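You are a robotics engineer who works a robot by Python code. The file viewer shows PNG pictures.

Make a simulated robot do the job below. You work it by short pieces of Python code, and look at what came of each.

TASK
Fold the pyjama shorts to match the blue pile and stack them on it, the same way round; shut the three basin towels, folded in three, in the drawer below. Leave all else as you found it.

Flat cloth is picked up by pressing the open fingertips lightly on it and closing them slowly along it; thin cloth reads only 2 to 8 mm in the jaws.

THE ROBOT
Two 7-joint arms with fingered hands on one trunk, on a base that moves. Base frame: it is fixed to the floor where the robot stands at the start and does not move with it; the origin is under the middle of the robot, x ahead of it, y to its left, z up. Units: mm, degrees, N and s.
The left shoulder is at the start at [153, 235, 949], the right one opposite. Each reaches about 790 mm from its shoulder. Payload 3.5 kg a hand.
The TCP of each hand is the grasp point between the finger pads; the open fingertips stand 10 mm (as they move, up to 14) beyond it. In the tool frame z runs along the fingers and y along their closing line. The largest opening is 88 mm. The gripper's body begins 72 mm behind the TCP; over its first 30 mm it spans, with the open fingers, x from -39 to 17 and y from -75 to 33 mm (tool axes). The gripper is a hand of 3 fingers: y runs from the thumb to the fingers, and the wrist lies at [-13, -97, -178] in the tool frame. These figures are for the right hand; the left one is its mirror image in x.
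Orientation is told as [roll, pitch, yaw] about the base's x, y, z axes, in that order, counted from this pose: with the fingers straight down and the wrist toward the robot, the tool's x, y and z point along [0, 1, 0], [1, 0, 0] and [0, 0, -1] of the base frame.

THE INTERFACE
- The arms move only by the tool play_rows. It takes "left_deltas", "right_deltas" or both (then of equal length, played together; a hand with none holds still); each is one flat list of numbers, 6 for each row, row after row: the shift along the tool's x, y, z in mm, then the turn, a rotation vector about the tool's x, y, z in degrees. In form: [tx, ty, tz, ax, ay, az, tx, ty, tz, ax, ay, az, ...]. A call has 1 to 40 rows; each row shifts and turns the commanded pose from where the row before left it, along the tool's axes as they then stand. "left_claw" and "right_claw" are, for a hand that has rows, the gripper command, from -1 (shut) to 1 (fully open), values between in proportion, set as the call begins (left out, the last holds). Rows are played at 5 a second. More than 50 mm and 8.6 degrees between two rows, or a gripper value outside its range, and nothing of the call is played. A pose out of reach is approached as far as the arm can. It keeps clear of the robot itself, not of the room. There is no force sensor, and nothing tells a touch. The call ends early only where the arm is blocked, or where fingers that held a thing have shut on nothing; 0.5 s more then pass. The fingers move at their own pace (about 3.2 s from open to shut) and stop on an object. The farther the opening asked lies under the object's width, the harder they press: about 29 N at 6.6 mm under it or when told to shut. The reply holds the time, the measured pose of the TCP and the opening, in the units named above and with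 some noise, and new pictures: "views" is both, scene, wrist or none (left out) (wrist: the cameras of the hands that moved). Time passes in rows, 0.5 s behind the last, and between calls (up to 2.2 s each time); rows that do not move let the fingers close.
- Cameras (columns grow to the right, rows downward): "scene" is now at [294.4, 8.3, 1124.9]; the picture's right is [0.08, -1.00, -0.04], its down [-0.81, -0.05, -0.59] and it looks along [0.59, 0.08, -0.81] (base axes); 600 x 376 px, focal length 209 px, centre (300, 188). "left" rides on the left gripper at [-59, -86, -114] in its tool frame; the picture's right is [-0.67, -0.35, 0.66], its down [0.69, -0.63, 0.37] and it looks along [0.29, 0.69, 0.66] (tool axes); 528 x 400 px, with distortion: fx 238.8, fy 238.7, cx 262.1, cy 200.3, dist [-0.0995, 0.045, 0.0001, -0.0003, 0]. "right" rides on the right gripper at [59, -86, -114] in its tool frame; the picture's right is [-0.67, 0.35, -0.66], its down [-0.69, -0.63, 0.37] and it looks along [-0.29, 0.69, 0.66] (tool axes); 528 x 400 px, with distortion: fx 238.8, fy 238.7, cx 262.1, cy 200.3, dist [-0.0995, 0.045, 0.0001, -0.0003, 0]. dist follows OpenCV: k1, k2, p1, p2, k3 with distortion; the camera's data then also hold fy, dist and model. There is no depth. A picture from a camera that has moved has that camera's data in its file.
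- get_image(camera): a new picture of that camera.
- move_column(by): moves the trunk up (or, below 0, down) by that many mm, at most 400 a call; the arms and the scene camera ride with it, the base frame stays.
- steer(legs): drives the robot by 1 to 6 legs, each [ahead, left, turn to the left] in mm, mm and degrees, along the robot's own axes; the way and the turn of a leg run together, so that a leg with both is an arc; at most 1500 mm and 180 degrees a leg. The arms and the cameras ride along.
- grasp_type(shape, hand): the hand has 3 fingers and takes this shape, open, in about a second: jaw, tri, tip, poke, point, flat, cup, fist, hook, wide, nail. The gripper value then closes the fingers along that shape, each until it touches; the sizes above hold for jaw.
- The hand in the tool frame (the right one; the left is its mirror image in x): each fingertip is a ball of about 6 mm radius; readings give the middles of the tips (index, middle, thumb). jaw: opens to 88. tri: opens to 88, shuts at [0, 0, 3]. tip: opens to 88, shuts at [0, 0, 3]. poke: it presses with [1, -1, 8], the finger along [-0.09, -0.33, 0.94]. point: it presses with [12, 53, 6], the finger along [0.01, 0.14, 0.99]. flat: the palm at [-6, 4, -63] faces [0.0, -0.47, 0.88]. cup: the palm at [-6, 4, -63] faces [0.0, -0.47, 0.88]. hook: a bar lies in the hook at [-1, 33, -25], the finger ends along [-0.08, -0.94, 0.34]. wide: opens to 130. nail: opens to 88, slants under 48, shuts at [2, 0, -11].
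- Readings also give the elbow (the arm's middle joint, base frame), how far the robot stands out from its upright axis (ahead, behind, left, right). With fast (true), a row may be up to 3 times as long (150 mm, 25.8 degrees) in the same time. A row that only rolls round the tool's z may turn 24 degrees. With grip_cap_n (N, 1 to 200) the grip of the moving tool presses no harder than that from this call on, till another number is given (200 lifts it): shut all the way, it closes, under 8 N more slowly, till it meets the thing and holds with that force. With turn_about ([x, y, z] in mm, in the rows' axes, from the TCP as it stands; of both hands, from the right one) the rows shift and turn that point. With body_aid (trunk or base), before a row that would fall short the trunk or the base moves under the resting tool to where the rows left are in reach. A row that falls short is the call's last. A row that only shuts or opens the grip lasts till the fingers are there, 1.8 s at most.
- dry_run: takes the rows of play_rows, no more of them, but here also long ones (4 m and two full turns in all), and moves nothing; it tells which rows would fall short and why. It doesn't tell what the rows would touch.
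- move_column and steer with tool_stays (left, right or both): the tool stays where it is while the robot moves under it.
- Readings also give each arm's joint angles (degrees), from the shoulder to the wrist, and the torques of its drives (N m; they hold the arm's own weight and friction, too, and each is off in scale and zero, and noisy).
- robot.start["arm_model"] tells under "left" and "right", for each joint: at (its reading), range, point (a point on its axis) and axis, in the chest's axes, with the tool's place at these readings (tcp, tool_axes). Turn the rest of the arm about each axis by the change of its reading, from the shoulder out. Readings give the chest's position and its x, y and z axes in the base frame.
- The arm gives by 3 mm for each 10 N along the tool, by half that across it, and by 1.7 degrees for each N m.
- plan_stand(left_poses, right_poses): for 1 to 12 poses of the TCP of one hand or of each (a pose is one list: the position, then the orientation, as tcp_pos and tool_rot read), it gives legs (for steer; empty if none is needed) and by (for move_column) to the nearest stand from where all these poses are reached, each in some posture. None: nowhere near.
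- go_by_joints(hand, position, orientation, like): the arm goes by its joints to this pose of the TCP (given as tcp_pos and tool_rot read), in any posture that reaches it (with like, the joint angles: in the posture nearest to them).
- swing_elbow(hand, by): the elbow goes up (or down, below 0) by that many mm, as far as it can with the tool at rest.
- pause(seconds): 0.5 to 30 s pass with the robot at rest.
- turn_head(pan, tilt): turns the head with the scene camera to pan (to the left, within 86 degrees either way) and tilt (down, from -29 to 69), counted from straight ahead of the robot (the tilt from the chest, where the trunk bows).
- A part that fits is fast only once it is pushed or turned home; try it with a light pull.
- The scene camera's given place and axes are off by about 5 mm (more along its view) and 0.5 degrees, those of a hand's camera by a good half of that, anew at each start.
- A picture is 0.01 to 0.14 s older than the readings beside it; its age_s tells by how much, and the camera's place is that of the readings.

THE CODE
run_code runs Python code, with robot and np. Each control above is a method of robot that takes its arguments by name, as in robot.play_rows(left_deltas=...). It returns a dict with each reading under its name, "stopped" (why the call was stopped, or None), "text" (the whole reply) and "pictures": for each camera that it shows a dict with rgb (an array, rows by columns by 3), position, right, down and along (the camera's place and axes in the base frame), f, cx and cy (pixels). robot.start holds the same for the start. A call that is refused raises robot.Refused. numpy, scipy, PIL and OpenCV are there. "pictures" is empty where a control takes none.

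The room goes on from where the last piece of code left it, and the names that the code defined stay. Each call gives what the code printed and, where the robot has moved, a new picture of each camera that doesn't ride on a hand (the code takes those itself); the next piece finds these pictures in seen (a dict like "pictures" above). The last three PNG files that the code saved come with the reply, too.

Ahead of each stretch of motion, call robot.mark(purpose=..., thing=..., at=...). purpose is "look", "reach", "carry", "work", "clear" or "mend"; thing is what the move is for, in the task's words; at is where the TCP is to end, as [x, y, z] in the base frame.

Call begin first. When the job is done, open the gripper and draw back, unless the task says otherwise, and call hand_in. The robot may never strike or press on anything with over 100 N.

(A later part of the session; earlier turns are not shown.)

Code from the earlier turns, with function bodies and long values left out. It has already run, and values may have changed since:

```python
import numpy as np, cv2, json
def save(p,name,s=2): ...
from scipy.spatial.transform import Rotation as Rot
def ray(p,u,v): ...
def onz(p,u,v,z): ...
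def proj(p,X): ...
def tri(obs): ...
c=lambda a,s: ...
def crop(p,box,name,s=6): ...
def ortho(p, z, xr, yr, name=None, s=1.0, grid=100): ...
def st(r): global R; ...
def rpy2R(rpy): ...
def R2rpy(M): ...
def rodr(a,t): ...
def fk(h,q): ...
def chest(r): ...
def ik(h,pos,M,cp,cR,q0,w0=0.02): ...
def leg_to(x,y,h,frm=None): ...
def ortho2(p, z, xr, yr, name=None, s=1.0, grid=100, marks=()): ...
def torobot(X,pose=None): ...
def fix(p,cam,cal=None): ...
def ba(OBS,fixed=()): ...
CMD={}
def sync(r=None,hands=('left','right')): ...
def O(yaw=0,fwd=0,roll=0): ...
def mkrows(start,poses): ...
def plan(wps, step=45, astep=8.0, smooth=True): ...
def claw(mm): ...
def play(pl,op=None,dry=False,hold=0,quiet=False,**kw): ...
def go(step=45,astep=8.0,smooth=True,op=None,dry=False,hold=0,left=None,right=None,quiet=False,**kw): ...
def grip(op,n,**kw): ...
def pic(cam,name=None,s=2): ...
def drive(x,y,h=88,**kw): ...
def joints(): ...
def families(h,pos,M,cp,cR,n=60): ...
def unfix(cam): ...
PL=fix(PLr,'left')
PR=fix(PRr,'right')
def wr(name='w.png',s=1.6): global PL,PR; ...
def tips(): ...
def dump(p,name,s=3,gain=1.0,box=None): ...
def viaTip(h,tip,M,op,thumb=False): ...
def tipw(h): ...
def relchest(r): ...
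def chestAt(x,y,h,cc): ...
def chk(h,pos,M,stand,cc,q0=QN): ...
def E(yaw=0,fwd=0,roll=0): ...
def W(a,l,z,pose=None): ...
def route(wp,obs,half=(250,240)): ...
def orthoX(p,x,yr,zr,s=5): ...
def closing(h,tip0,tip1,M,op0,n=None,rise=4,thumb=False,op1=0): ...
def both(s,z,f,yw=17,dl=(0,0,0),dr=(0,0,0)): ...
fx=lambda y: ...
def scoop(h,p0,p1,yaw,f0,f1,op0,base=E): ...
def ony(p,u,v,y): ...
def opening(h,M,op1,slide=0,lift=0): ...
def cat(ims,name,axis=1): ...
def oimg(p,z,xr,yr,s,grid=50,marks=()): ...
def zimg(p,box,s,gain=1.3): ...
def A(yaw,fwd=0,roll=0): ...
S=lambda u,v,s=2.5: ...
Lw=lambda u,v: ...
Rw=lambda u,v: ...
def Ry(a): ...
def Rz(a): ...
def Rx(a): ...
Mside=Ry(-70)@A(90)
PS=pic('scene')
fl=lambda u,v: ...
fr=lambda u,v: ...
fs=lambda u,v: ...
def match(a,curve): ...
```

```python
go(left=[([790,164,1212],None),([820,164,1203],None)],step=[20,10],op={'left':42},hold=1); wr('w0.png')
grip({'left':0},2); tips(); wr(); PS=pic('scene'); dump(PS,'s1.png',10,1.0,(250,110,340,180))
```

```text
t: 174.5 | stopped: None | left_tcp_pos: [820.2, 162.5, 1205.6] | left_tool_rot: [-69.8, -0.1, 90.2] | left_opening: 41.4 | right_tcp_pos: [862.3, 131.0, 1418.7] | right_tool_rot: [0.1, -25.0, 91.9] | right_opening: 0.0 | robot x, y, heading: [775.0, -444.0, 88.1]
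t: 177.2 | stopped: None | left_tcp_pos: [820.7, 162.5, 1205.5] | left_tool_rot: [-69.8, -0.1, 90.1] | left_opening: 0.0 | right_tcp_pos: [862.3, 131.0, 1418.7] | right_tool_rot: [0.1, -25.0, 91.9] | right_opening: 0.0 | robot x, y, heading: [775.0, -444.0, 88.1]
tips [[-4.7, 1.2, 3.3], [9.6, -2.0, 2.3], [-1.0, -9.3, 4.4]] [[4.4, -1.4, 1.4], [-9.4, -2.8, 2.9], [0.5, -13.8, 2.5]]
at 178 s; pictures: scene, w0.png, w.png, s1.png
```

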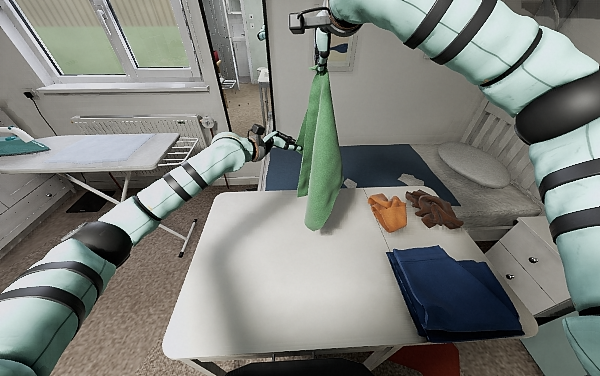

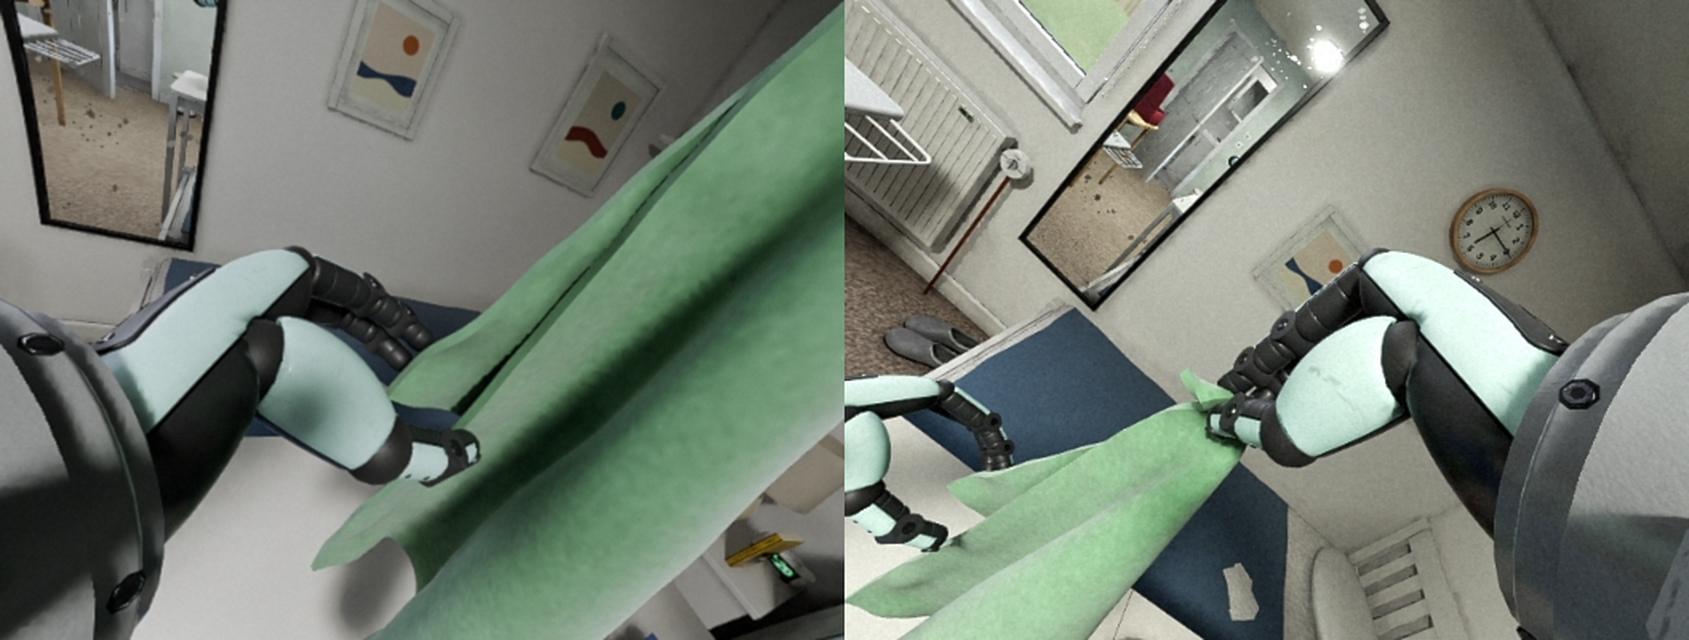

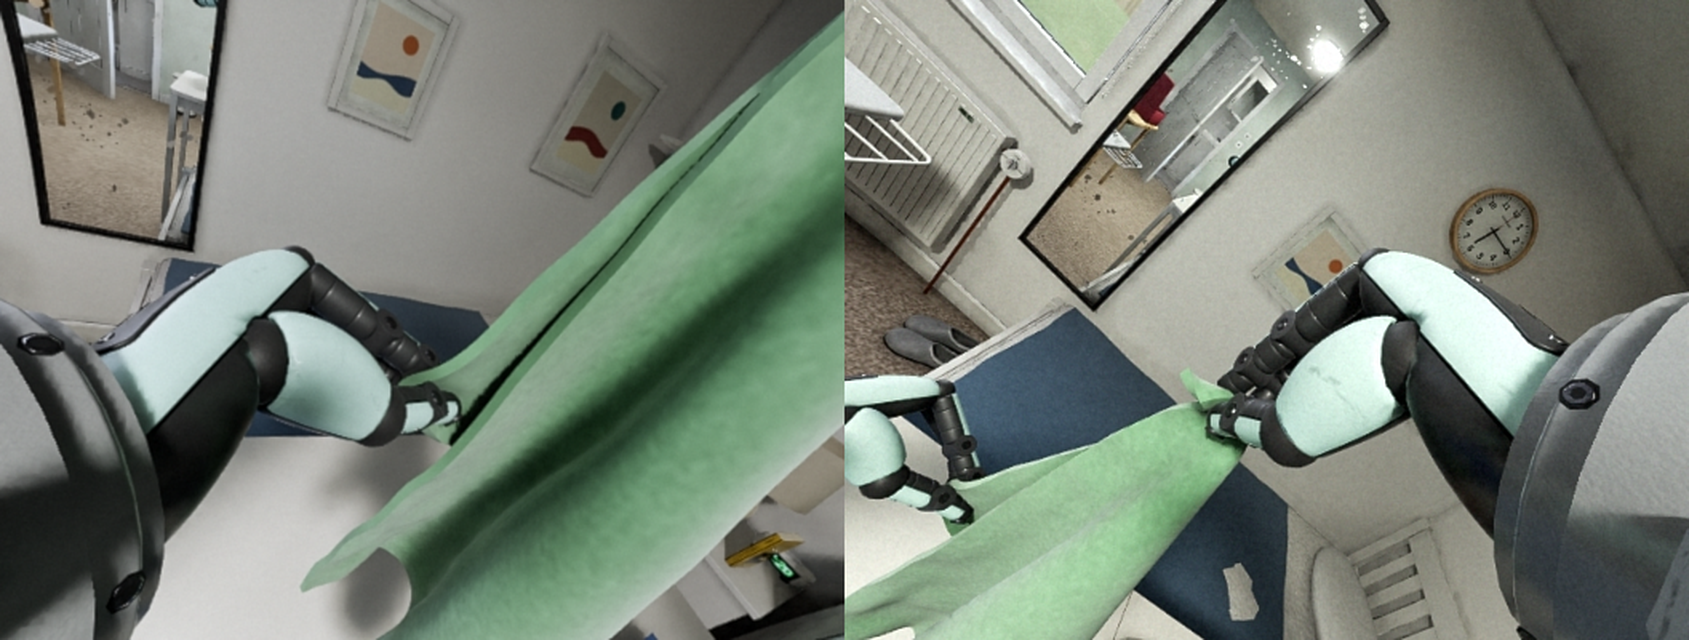

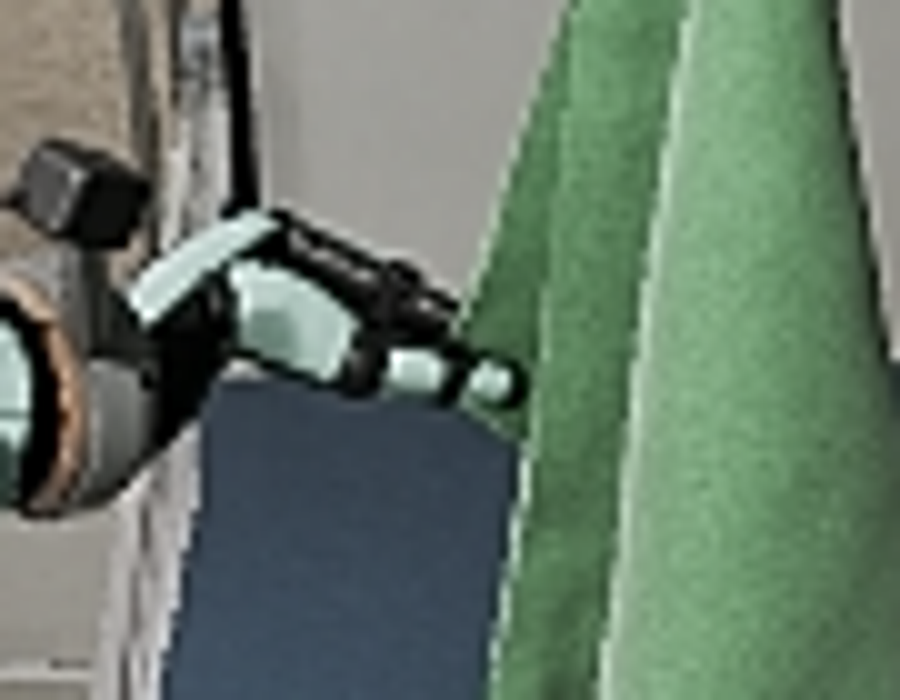

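```python
robot.mark(purpose='work',thing='spread the green basin towel between both hands',at=[775,30,1290])
wl=[([745,125,1225],Ry(-50)@A(88,5)),([680,40,1290],Ry(-20)@A(86,10))]
wr_=[([880,105,1375],Ry(10)@A(92,18)),([895,33,1290],Ry(25)@A(92,10))]
go(left=wl,right=wr_,step=22,dry=True)
go(left=wl,right=wr_,step=22,hold=2); joints()
PS=pic('scene','s1.png',2.5); wr()
```

```text
DRY 10 every row is in reach
left fingertips at the last pose, as now bent (base frame): [[687.0, 39.0, 1292.0], [673.0, 36.0, 1286.0], [683.0, 31.0, 1288.0]]
right fingertips at the last pose, as now bent (base frame): [[889.0, 31.0, 1292.0], [902.0, 30.0, 1285.0], [893.0, 19.0, 1288.0]]
t: 181.2 | stopped: None | left_tcp_pos: [680.6, 37.8, 1292.2] | left_tool_rot: [-20.1, -11.2, 89.8] | left_opening: 0.0 | right_tcp_pos: [894.3, 31.6, 1291.3] | right_tool_rot: [25.6, -9.8, 87.6] | right_opening: 0.0 | robot x, y, heading: [774.9, -444.0, 88.1]
[[82.0, 65.3, -49.9, 120.8, 90.7, -90.2, 109.5], [79.0, 66.1, -48.0, 119.9, 90.1, -82.8, 106.1]] [[344.0, -175.0, 1353.0], [1228.0, -210.0, 1344.0]] [-369.0, 86.0]
at 182 s; pictures: scene, s1.png, w.png
```

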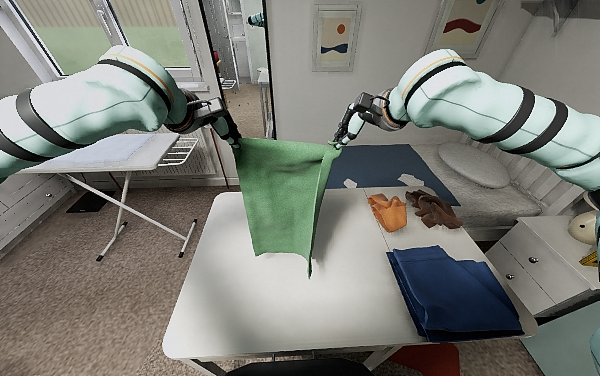

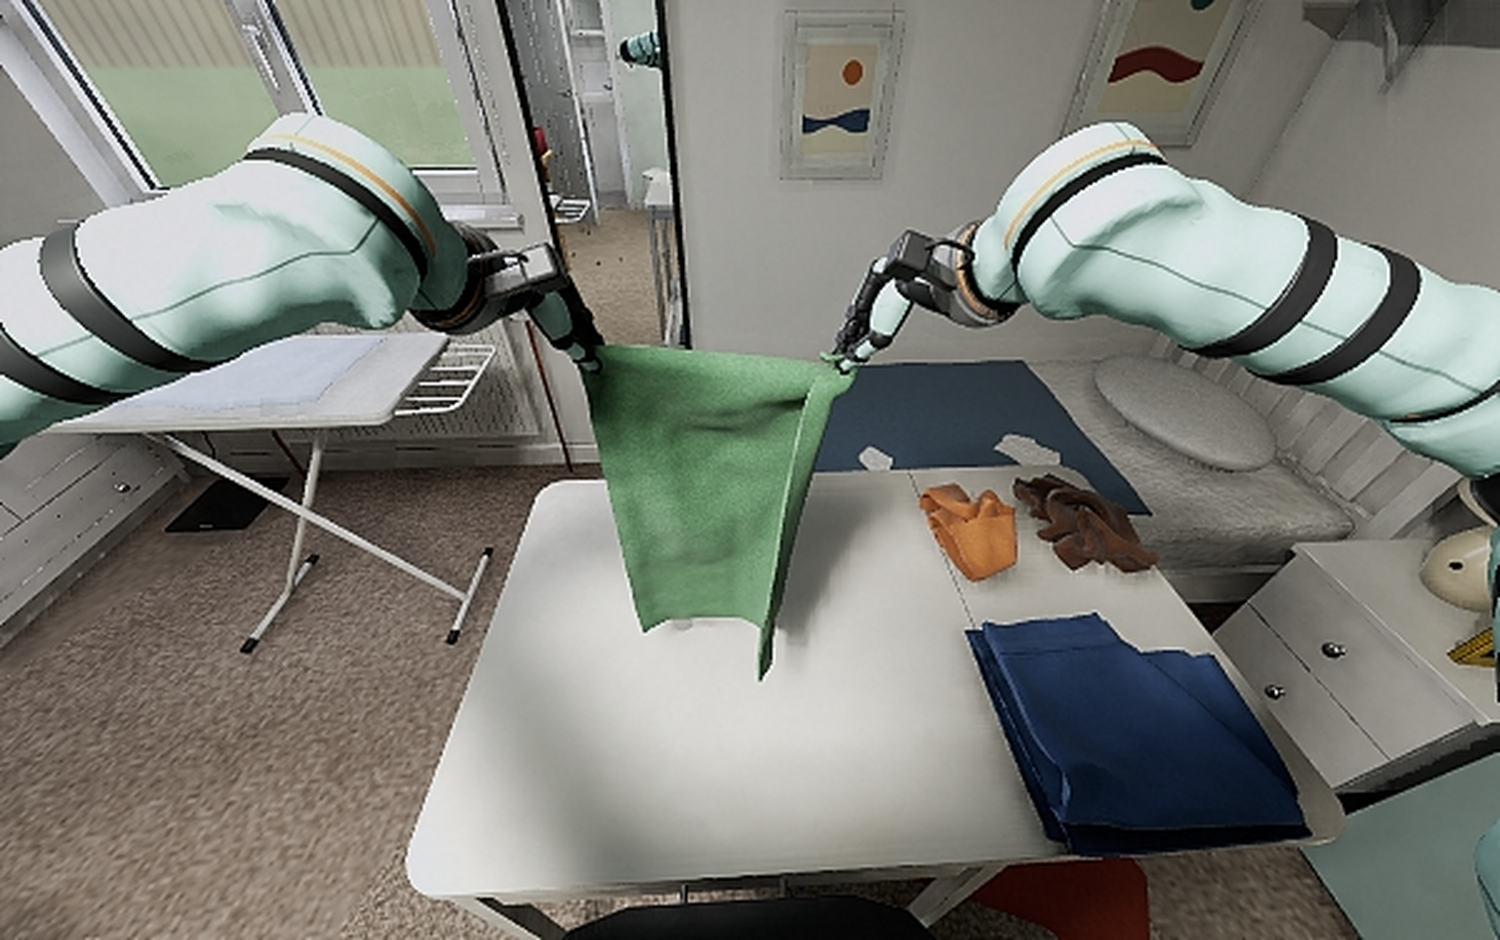

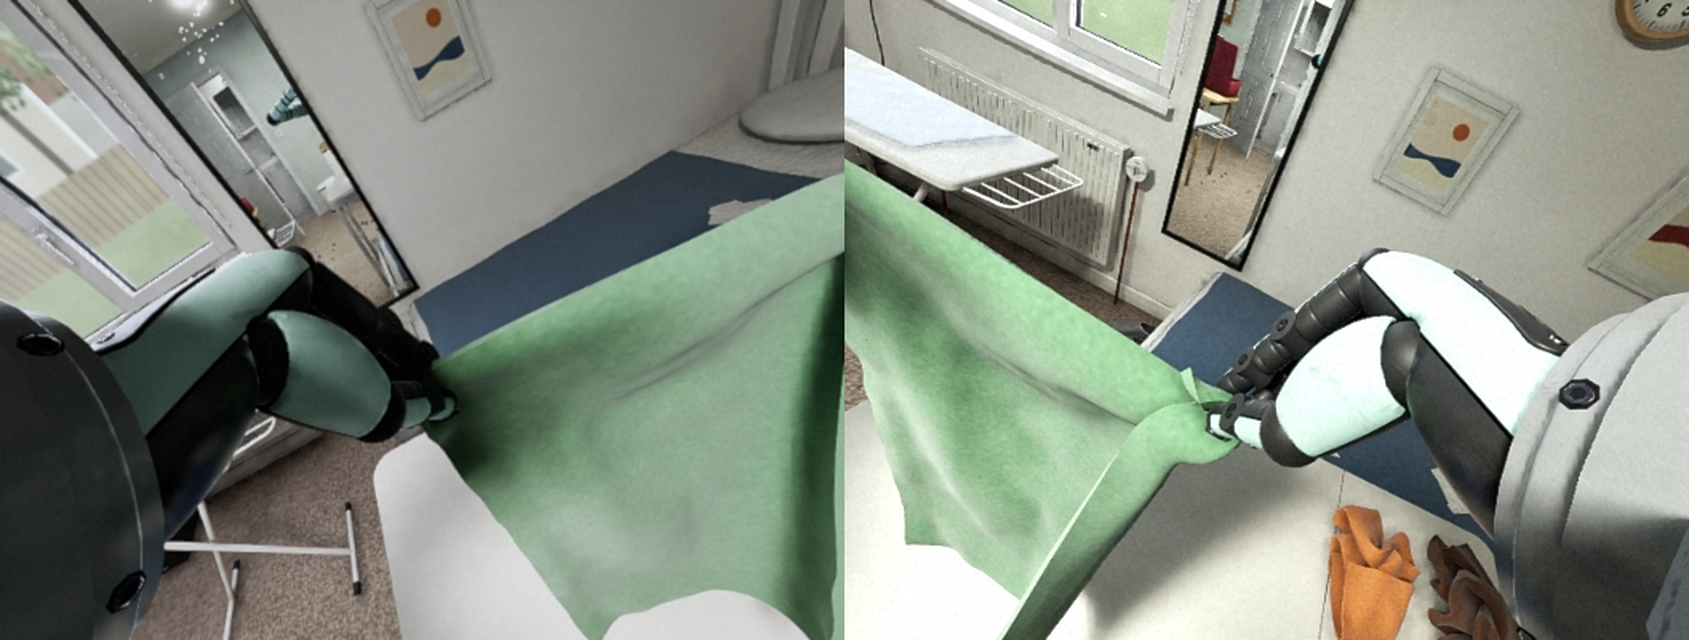

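```python
robot.mark(purpose='work',thing='open the curled edge of the green basin towel',at=[895,30,1290])
def about(h,M,p=None,loc=(0,-7,2)):
    loc=np.array(loc,float); q=CMD[h][0]+CMD[h][1]@loc if p is None else np.array(p,float)
    return (q-M@loc,M)
go(right=[about('right',A(165,5))],hold=2); joints()
PS=pic('scene','s1.png',2.5); wr()
```

```text
t: 184.8 | stopped: None | left_tcp_pos: [680.5, 38.1, 1292.4] | left_tool_rot: [-20.3, -11.2, 89.8] | left_opening: 0.0 | right_tcp_pos: [887.6, 26.6, 1291.5] | right_tool_rot: [-0.1, -5.3, 165.3] | right_opening: 0.0 | robot x, y, heading: [775.0, -444.0, 88.1]
[[81.9, 65.4, -49.7, 120.8, 90.7, -89.9, 109.3], [79.0, 52.9, -39.9, 91.5, 134.9, -94.9, 8.6]] [[344.0, -175.0, 1353.0], [1181.0, -168.0, 1323.0]] [-369.0, 86.0]
at 186 s; pictures: scene, s1.png, w.png
```

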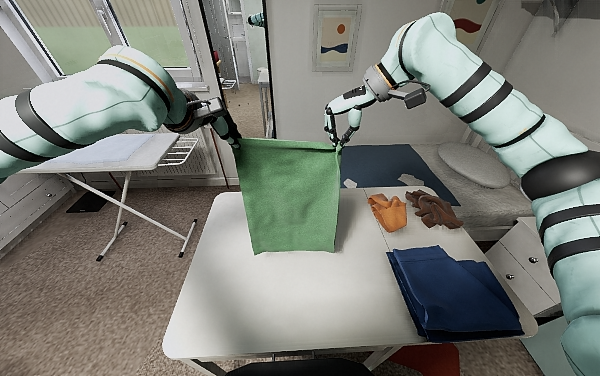

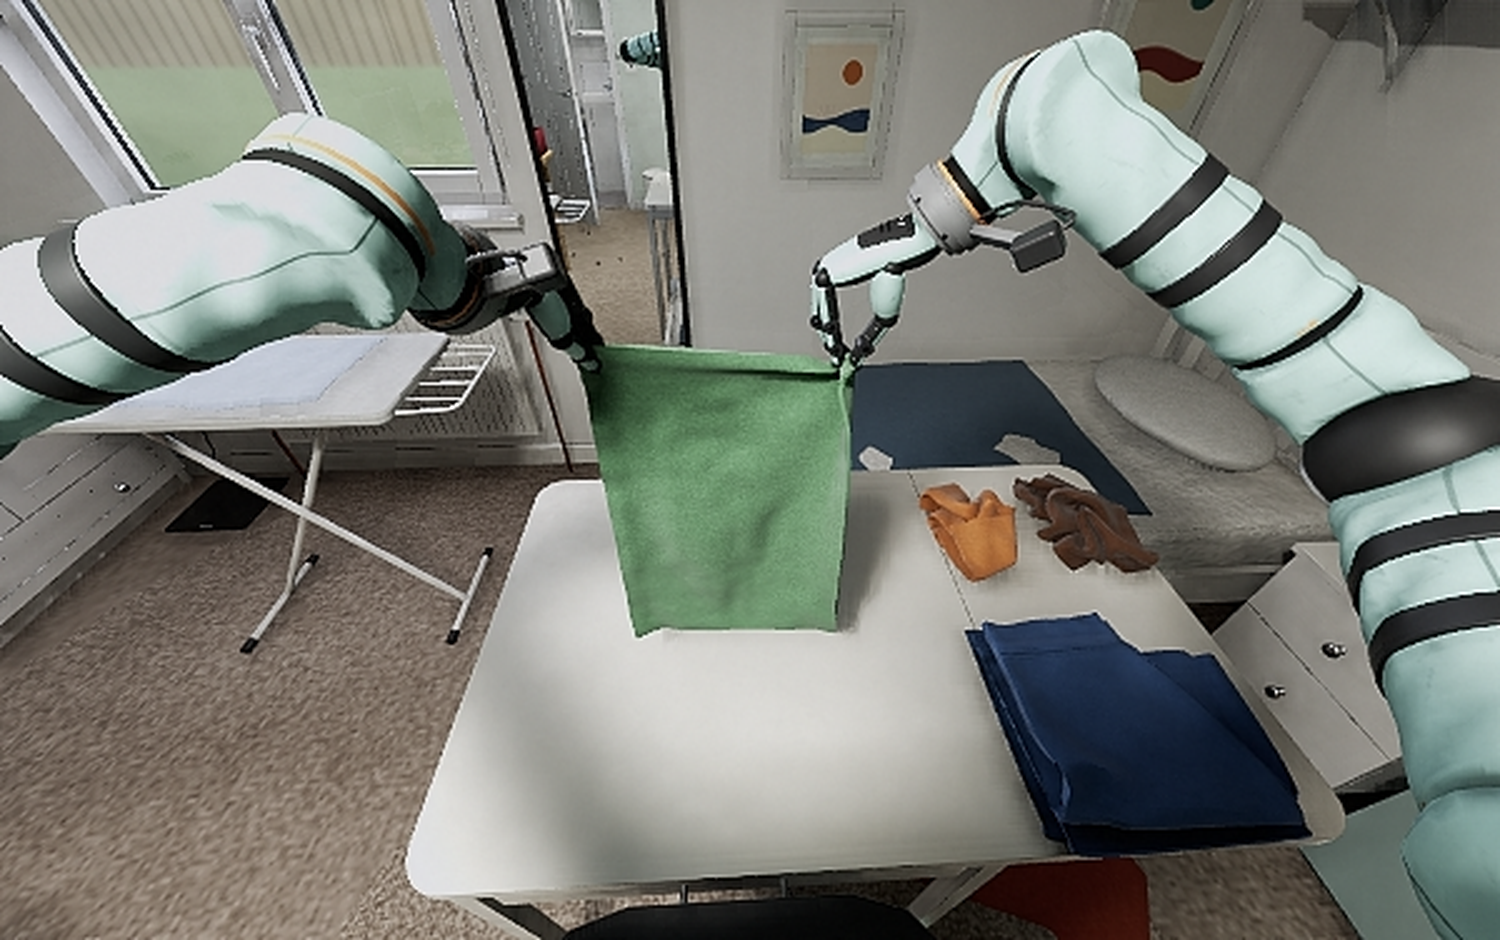

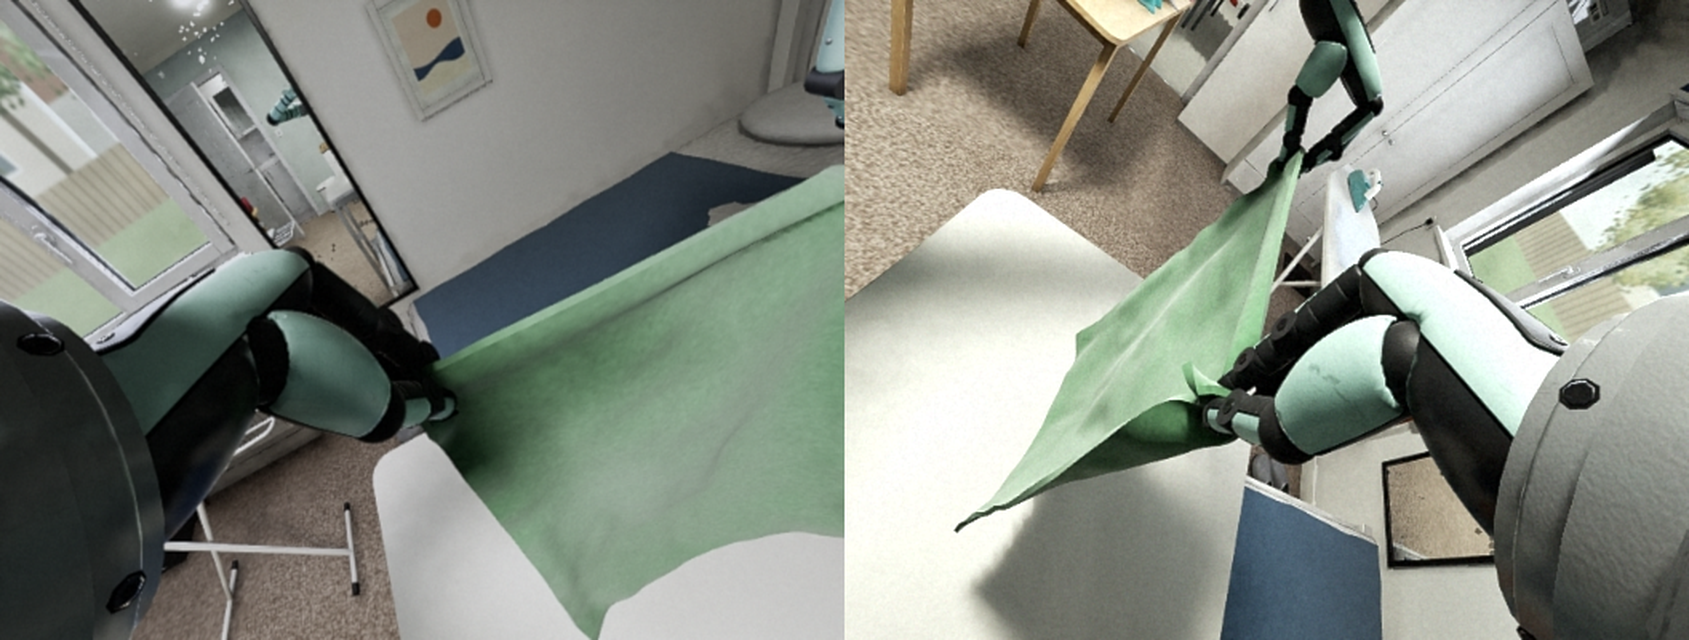

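```python
a=tri([S(637,637),Rw(1078,335)]); b=tri([S(836,630),Rw(956,530)]); print(a,b,np.linalg.norm(a[0]-b[0]))
robot.mark(purpose='work',thing='lay the green basin towel out flat on the table',at=[595,110,900])
drive(585,-560,88)
def pinch(h,loc=(0,-7,2)): return CMD[h][0]+CMD[h][1]@np.array(loc,float)
print(pinch('left'),pinch('right'))
ML=Ry(-15)@A(86,0); MR=Rx(12)@A(165,5); D=211
def pair(y,z,x0=478,ML_=None,MR_=None,D_=None):
    d=D if D_ is None else D_; x=x0+0.035*(y+250)
    return about('left',ML if ML_ is None else ML_,[x,y,z]),about('right',MR if MR_ is None else MR_,[x+d,y-0.035*d,z])
l,r_=pair(-252,1290); go(left=[l],right=[r_],dry=True)
```

```text
(array([665. ,  16.5, 897.8]), [0.7, 0.7]) (array([922.2,   0.5, 905.1]), [1.9, 1.9]) 257.8005624508993
t: 188.1 | stopped: None | left_tcp_pos: [488.3, -77.3, 1292.9] | left_tool_rot: [-20.4, -11.3, 89.8] | left_opening: 0.0 | right_tcp_pos: [695.5, -88.9, 1292.3] | right_tool_rot: [-0.2, -5.2, 165.2] | right_opening: 0.0 | robot x, y, heading: [578.9, -560.9, 88.2]
[ 488.97  -83.8  1289.69] [ 702.07  -90.63 1289.67]
DRY 4 every row is in reach
left fingertips at the last pose, as now bent (base frame): [[487.0, -242.0, 1290.0], [472.0, -246.0, 1286.0], [481.0, -250.0, 1289.0]]
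right fingertips at the last pose, as now bent (base frame): [[684.0, -261.0, 1289.0], [691.0, -249.0, 1292.0], [697.0, -262.0, 1288.0]]
at 188 s; pictures: scene
```

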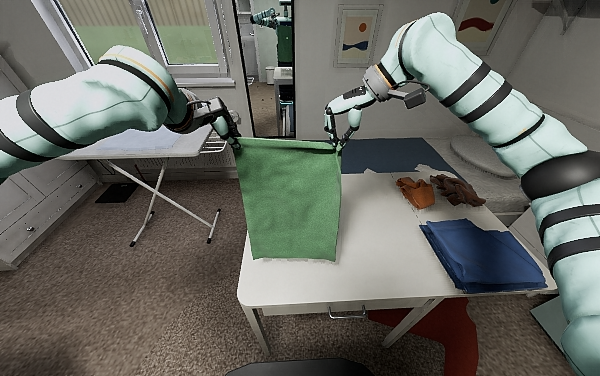

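```python
D=213
l,r_=pair(-252,1290); go(left=[l],right=[r_],step=25)
r=robot.move_column(by=-150); st(r); sync(r); joints()
w=[pair(y,z) for y,z in ((-140,1108),(-35,1035),(45,965),(95,905))]
go(left=[a for a,b in w],right=[b for a,b in w],dry=True)
PS=pic('scene','s1.png',2)
```

```text
t: 193.2 | stopped: None | left_tcp_pos: [480.5, -244.4, 1292.8] | left_tool_rot: [-14.7, -1.2, 86.0] | left_opening: 0.0 | right_tcp_pos: [686.5, -258.0, 1293.2] | right_tool_rot: [-11.5, -8.0, 166.3] | right_opening: 0.0 | robot x, y, heading: [579.1, -560.8, 88.2]
t: 194.4 | stopped: None | left_tcp_pos: [480.6, -245.3, 1257.4] | left_tool_rot: [-15.1, -1.2, 86.0] | left_opening: 0.0 | right_tcp_pos: [686.3, -258.3, 1258.1] | right_tool_rot: [-11.6, -8.1, 166.3] | right_opening: 0.0 | robot x, y, heading: [579.0, -560.7, 88.2]
[[79.5, 60.3, -24.6, 144.2, 136.2, -133.6, 147.4], [75.4, 71.1, -28.9, 138.3, 125.6, -80.5, 32.5]] [[166.0, -271.0, 1302.0], [1060.0, -343.0, 1307.0]] [-329.0, 126.0]
DRY 12 right hand would fall short: row 12 (row 12: the arm is stretched; short by 7.0 mm and 0.0 degrees; the last pose is in reach with the trunk moved by -100.0 mm; with body_aid the robot looks for a place from which the rows are in reach)
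left fingertips at the last pose, as now bent (base frame): [[494.0, 104.0, 902.0], [479.0, 100.0, 898.0], [488.0, 96.0, 900.0]]
right fingertips at the last pose, as now bent (base frame): [[696.0, 86.0, 902.0], [703.0, 98.0, 905.0], [708.0, 85.0, 901.0]]
at 195 s; pictures: scene, s1.png
```

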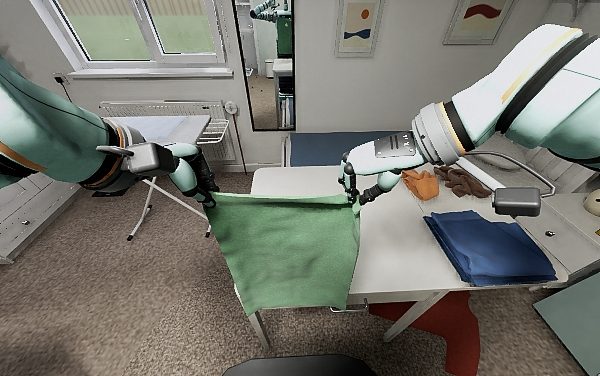

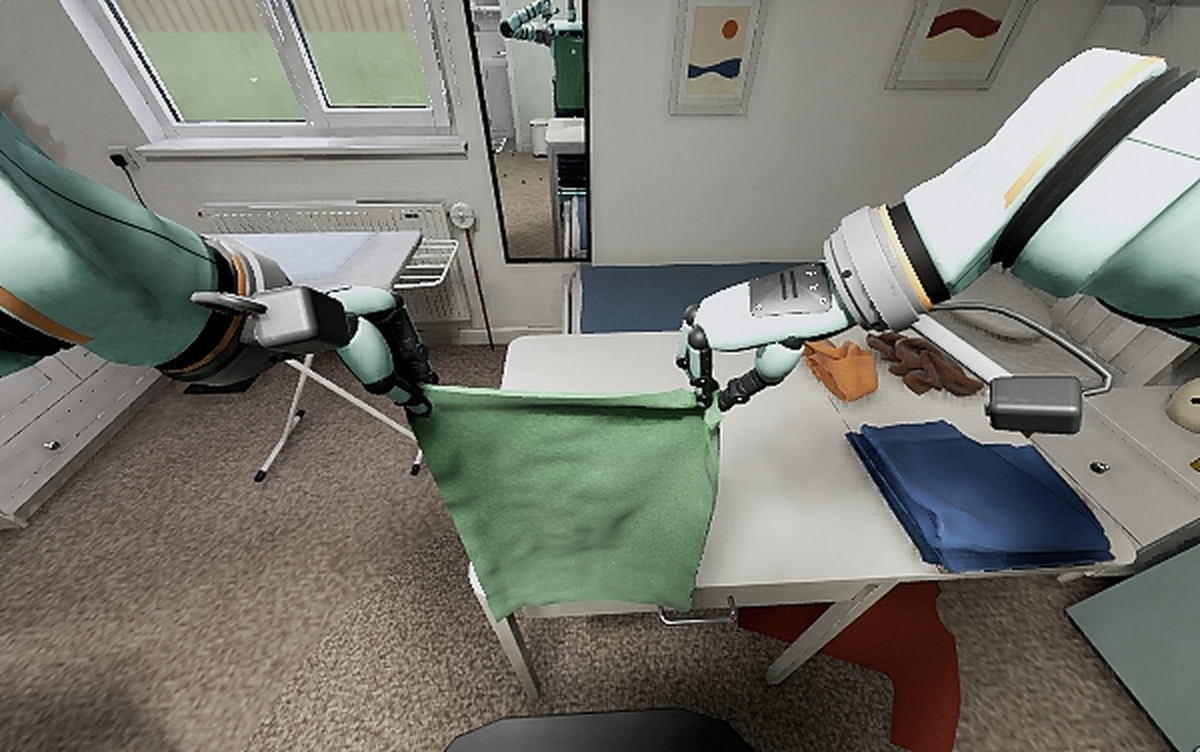

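```python
w=[pair(y,z) for y,z in ((-250,1165),(-215,1135),(-140,1108),(-35,1035))]
go(left=[a for a,b in w],right=[b for a,b in w],step=[28,20,24,24])
r=robot.move_column(by=-130,tool_stays='both'); st(r); sync(r); joints()
PS=pic('scene','s0.png',2)
w=[pair(y,z) for y,z in ((45,965),(88,908))]
go(left=[a for a,b in w],right=[b for a,b in w],step=18)
PS=pic('scene','s1.png',2.5); ortho2(PS,801,(380,900),(-320,200),'top.png',s=2,grid=50);
```

```text
t: 197.9 | stopped: None | left_tcp_pos: [481.5, -244.3, 1254.2] | left_tool_rot: [-14.9, -1.0, 86.0] | left_opening: 0.0 | right_tcp_pos: [685.3, -257.9, 1224.0] | right_tool_rot: [-11.4, -8.2, 166.2] | right_opening: 0.0 | robot x, y, heading: [579.0, -560.8, 88.2]
t: 200.7 | stopped: None | left_tcp_pos: [481.0, -244.4, 1254.9] | left_tool_rot: [-14.9, -1.1, 86.1] | left_opening: 0.0 | right_tcp_pos: [685.2, -257.5, 1224.3] | right_tool_rot: [-11.5, -8.1, 166.3] | right_opening: 0.0 | robot x, y, heading: [579.0, -560.8, 88.2]
[[115.7, 66.9, -27.5, 126.1, 163.5, -142.1, 151.9], [95.5, 57.3, -11.2, 127.9, 148.5, -114.7, 59.2]] [[185.0, -260.0, 1276.0], [996.0, -244.0, 1192.0]] [-199.0, 256.0]
t: 206.9 | stopped: None | left_tcp_pos: [489.5, 95.0, 908.0] | left_tool_rot: [-15.0, -1.0, 86.0] | left_opening: 0.0 | right_tcp_pos: [696.9, 83.0, 909.8] | right_tool_rot: [-11.6, -7.8, 166.4] | right_opening: 0.0 | robot x, y, heading: [579.0, -560.8, 88.2]
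at 207 s; pictures: scene, s0.png, s1.png, top.png
```

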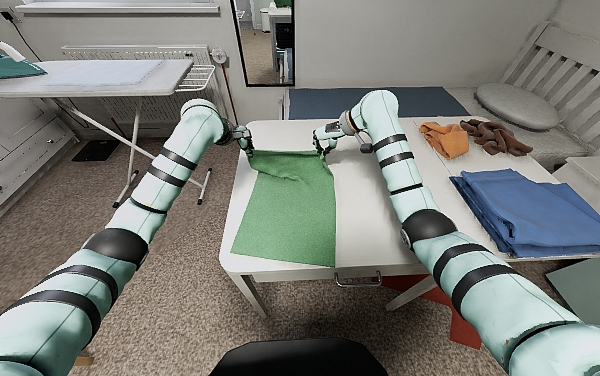

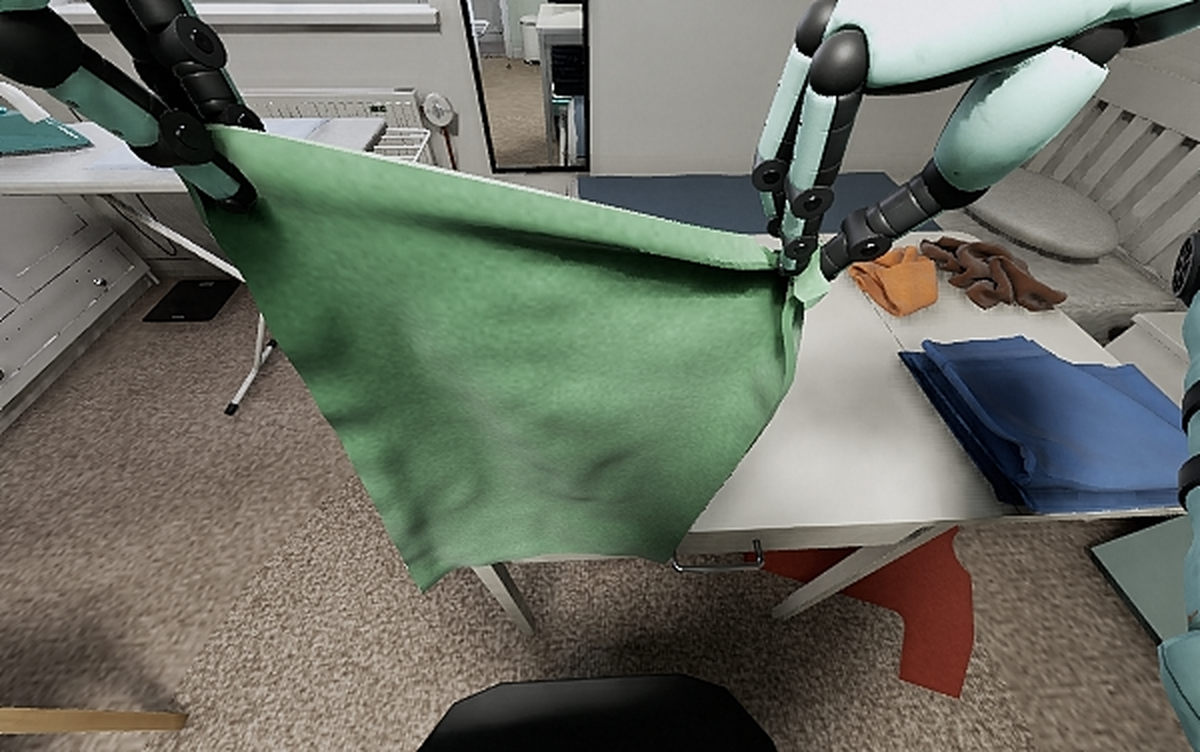

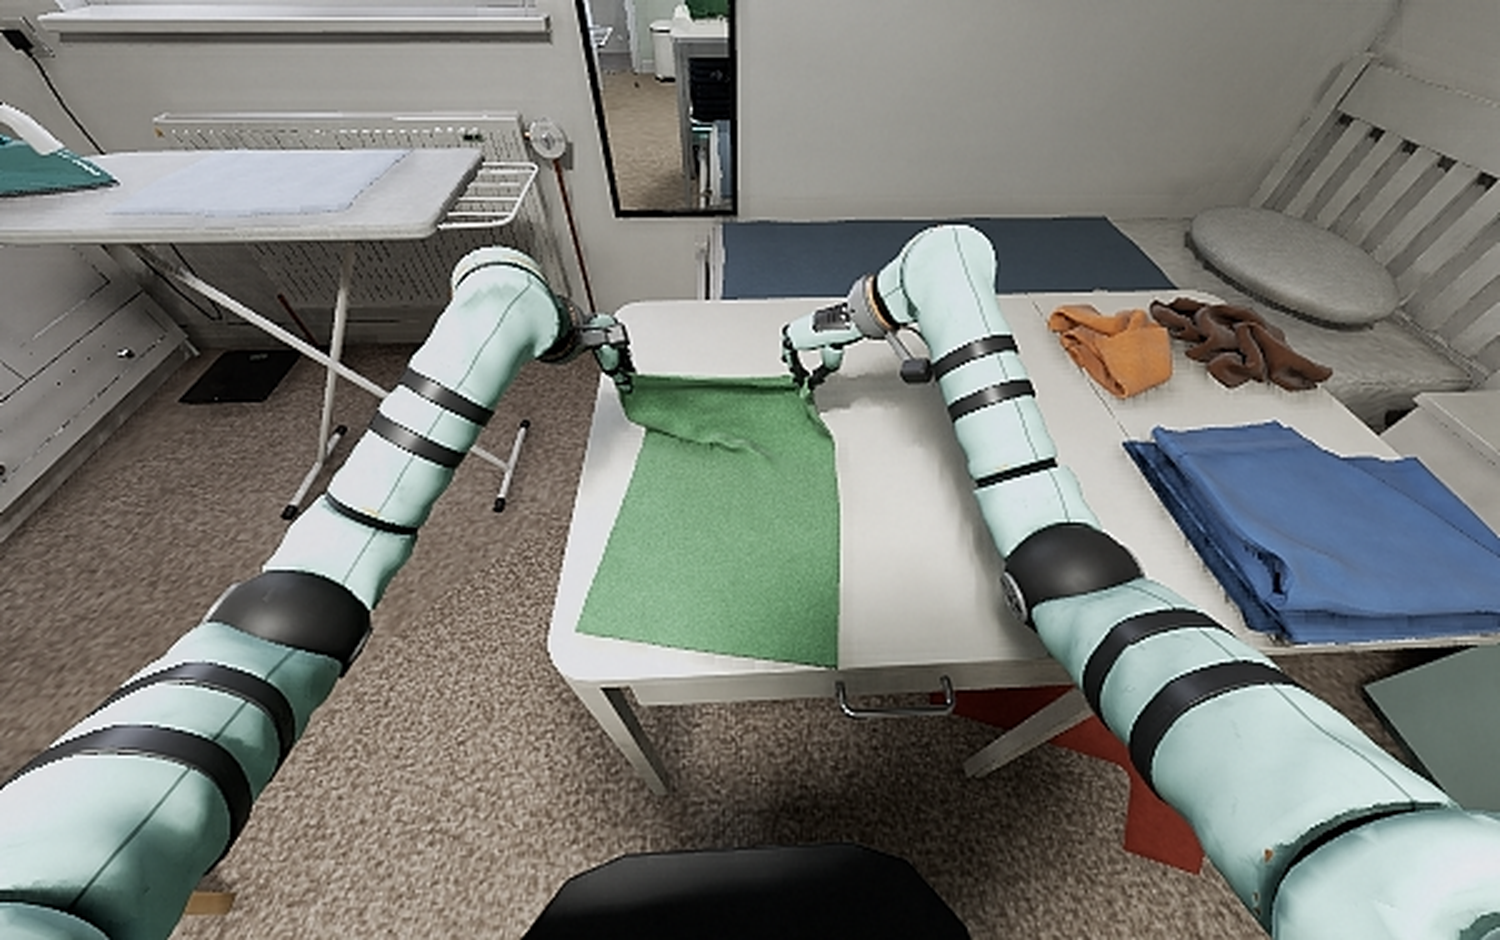

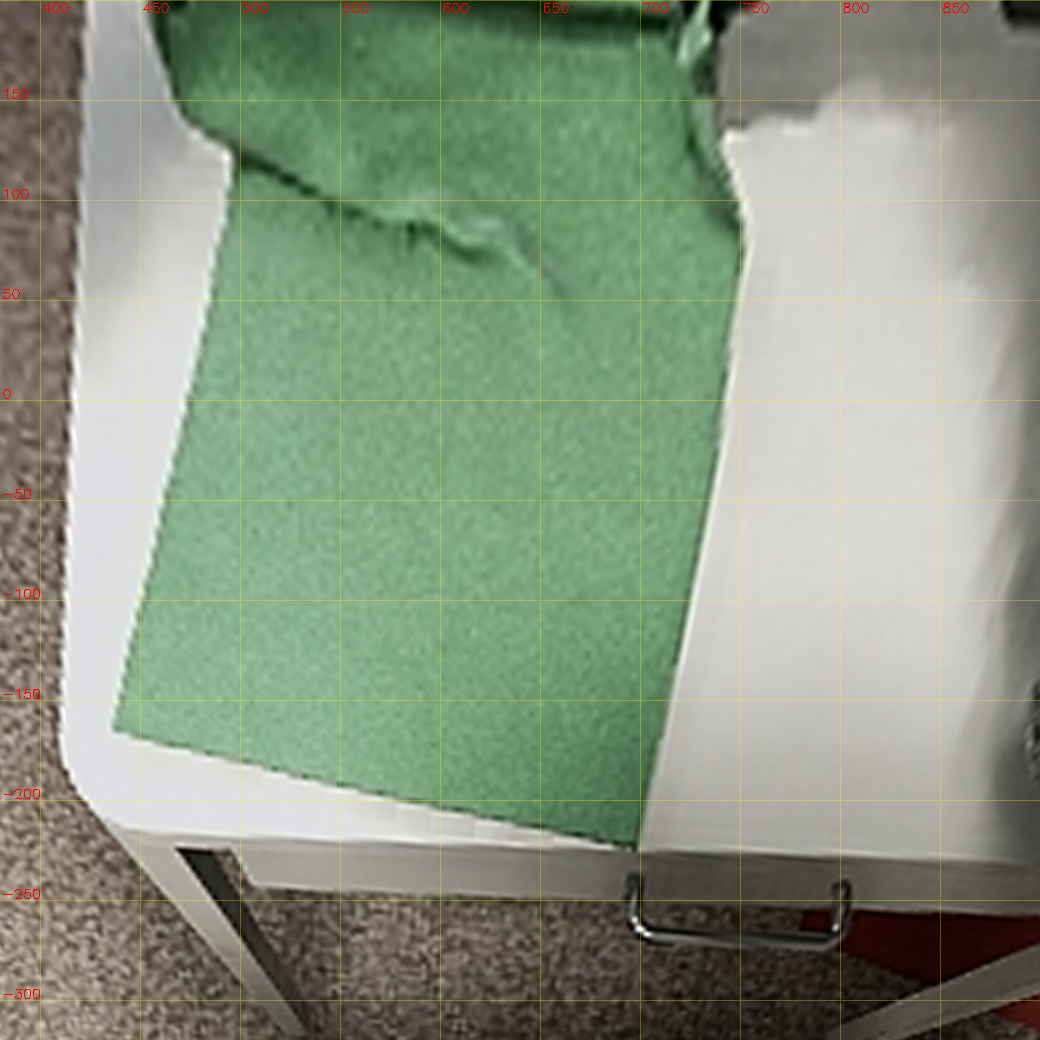

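```python
_play=play
class Short(Exception): pass
def play(pl,op=None,dry=False,hold=0,quiet=False,tol=12,**kw):
    r=_play(pl,op=op,dry=dry,hold=hold,quiet=quiet,**kw)
    if not dry:
        for h in pl:
            e=np.linalg.norm(np.array(r[h+'_tcp_pos'])-pl[h][-1][0])
            if e>tol or r['stopped']:
                print(r['text'][:500]); sync(r,list(pl)); raise Short(f'{h} short by {e:.0f}')
    return r
class Fr:
    def __init__(s,o,ang): s.o=np.array([o[0],o[1],0.]); s.a=ang; s.u=np.array([np.cos(np.radians(ang)),np.sin(np.radians(ang)),0]); s.v=np.array([-s.u[1],s.u[0],0])
    def __call__(s,u,v,z): return s.o+u*s.u+v*s.v+[0,0,z]
    def inv(s,p): d=np.array(p)-s.o; return np.array([d@s.u,d@s.v,p[2]]).round(1)
F=Fr((436,-166),-12); print(F.inv(pinch('left')),F.inv(pinch('right')))
robot.mark(purpose='work',thing='fold the far third of the green basin towel over the middle',at=list(F(128,168,820)))
def fp(v,z,f,rl=-10): return about('left',Rz(F.a)@Ry(rl)@A(90,f),F(20,v,z)),about('right',Rz(F.a)@Rx(12)@A(168,5),F(235,v,z))
w=[fp(278,922,3),fp(225,895,10),fp(185,850,20),fp(169,821,26)]
go(left=[a for a,b in w],right=[b for a,b in w],dry=True)
go(left=[a for a,b in w],right=[b for a,b in w],step=14); joints(); print(tipw('left'),tipw('right'))
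PS=pic('scene'); wr(); ortho2(PS,805,(380,900),(-320,200),'top.png',s=2,grid=50);
```

```text
[ -0.2 259.6 908. ] [209.7 296.6 908. ]
DRY 5 every row is in reach
left fingertips at the last pose, as now bent (base frame): [[497.0, 2.0, 823.0], [482.0, 1.0, 819.0], [490.0, -3.0, 819.0]]
right fingertips at the last pose, as now bent (base frame): [[695.0, -50.0, 819.0], [704.0, -39.0, 822.0], [707.0, -53.0, 818.0]]
t: 210.2 | stopped: None | left_tcp_pos: [490.3, -1.1, 824.9] | left_tool_rot: [-10.9, -25.6, 82.8] | left_opening: 0.0 | right_tcp_pos: [695.8, -47.5, 823.3] | right_tool_rot: [-12.2, -6.9, 157.3] | right_opening: 0.0 | robot x, y, heading: [579.0, -560.8, 88.2]
[[27.0, 27.8, -27.3, 112.4, 19.6, -64.6, 62.6], [32.3, 14.4, -9.1, 106.1, 73.1, -99.4, -12.0]] [[236.0, -360.0, 862.0], [883.9, -356.0, 854.0]] [-199.0, 256.0]
[[496.8  -0.4 823.6]
 [481.9  -0.8 820. ]
 [490.   -5.2 820. ]] [[694.8 -51.9 820.2]
 [703.4 -41.1 822.4]
 [706.4 -55.4 818.7]]
at 210 s; pictures: scene, w.png, top.png
```

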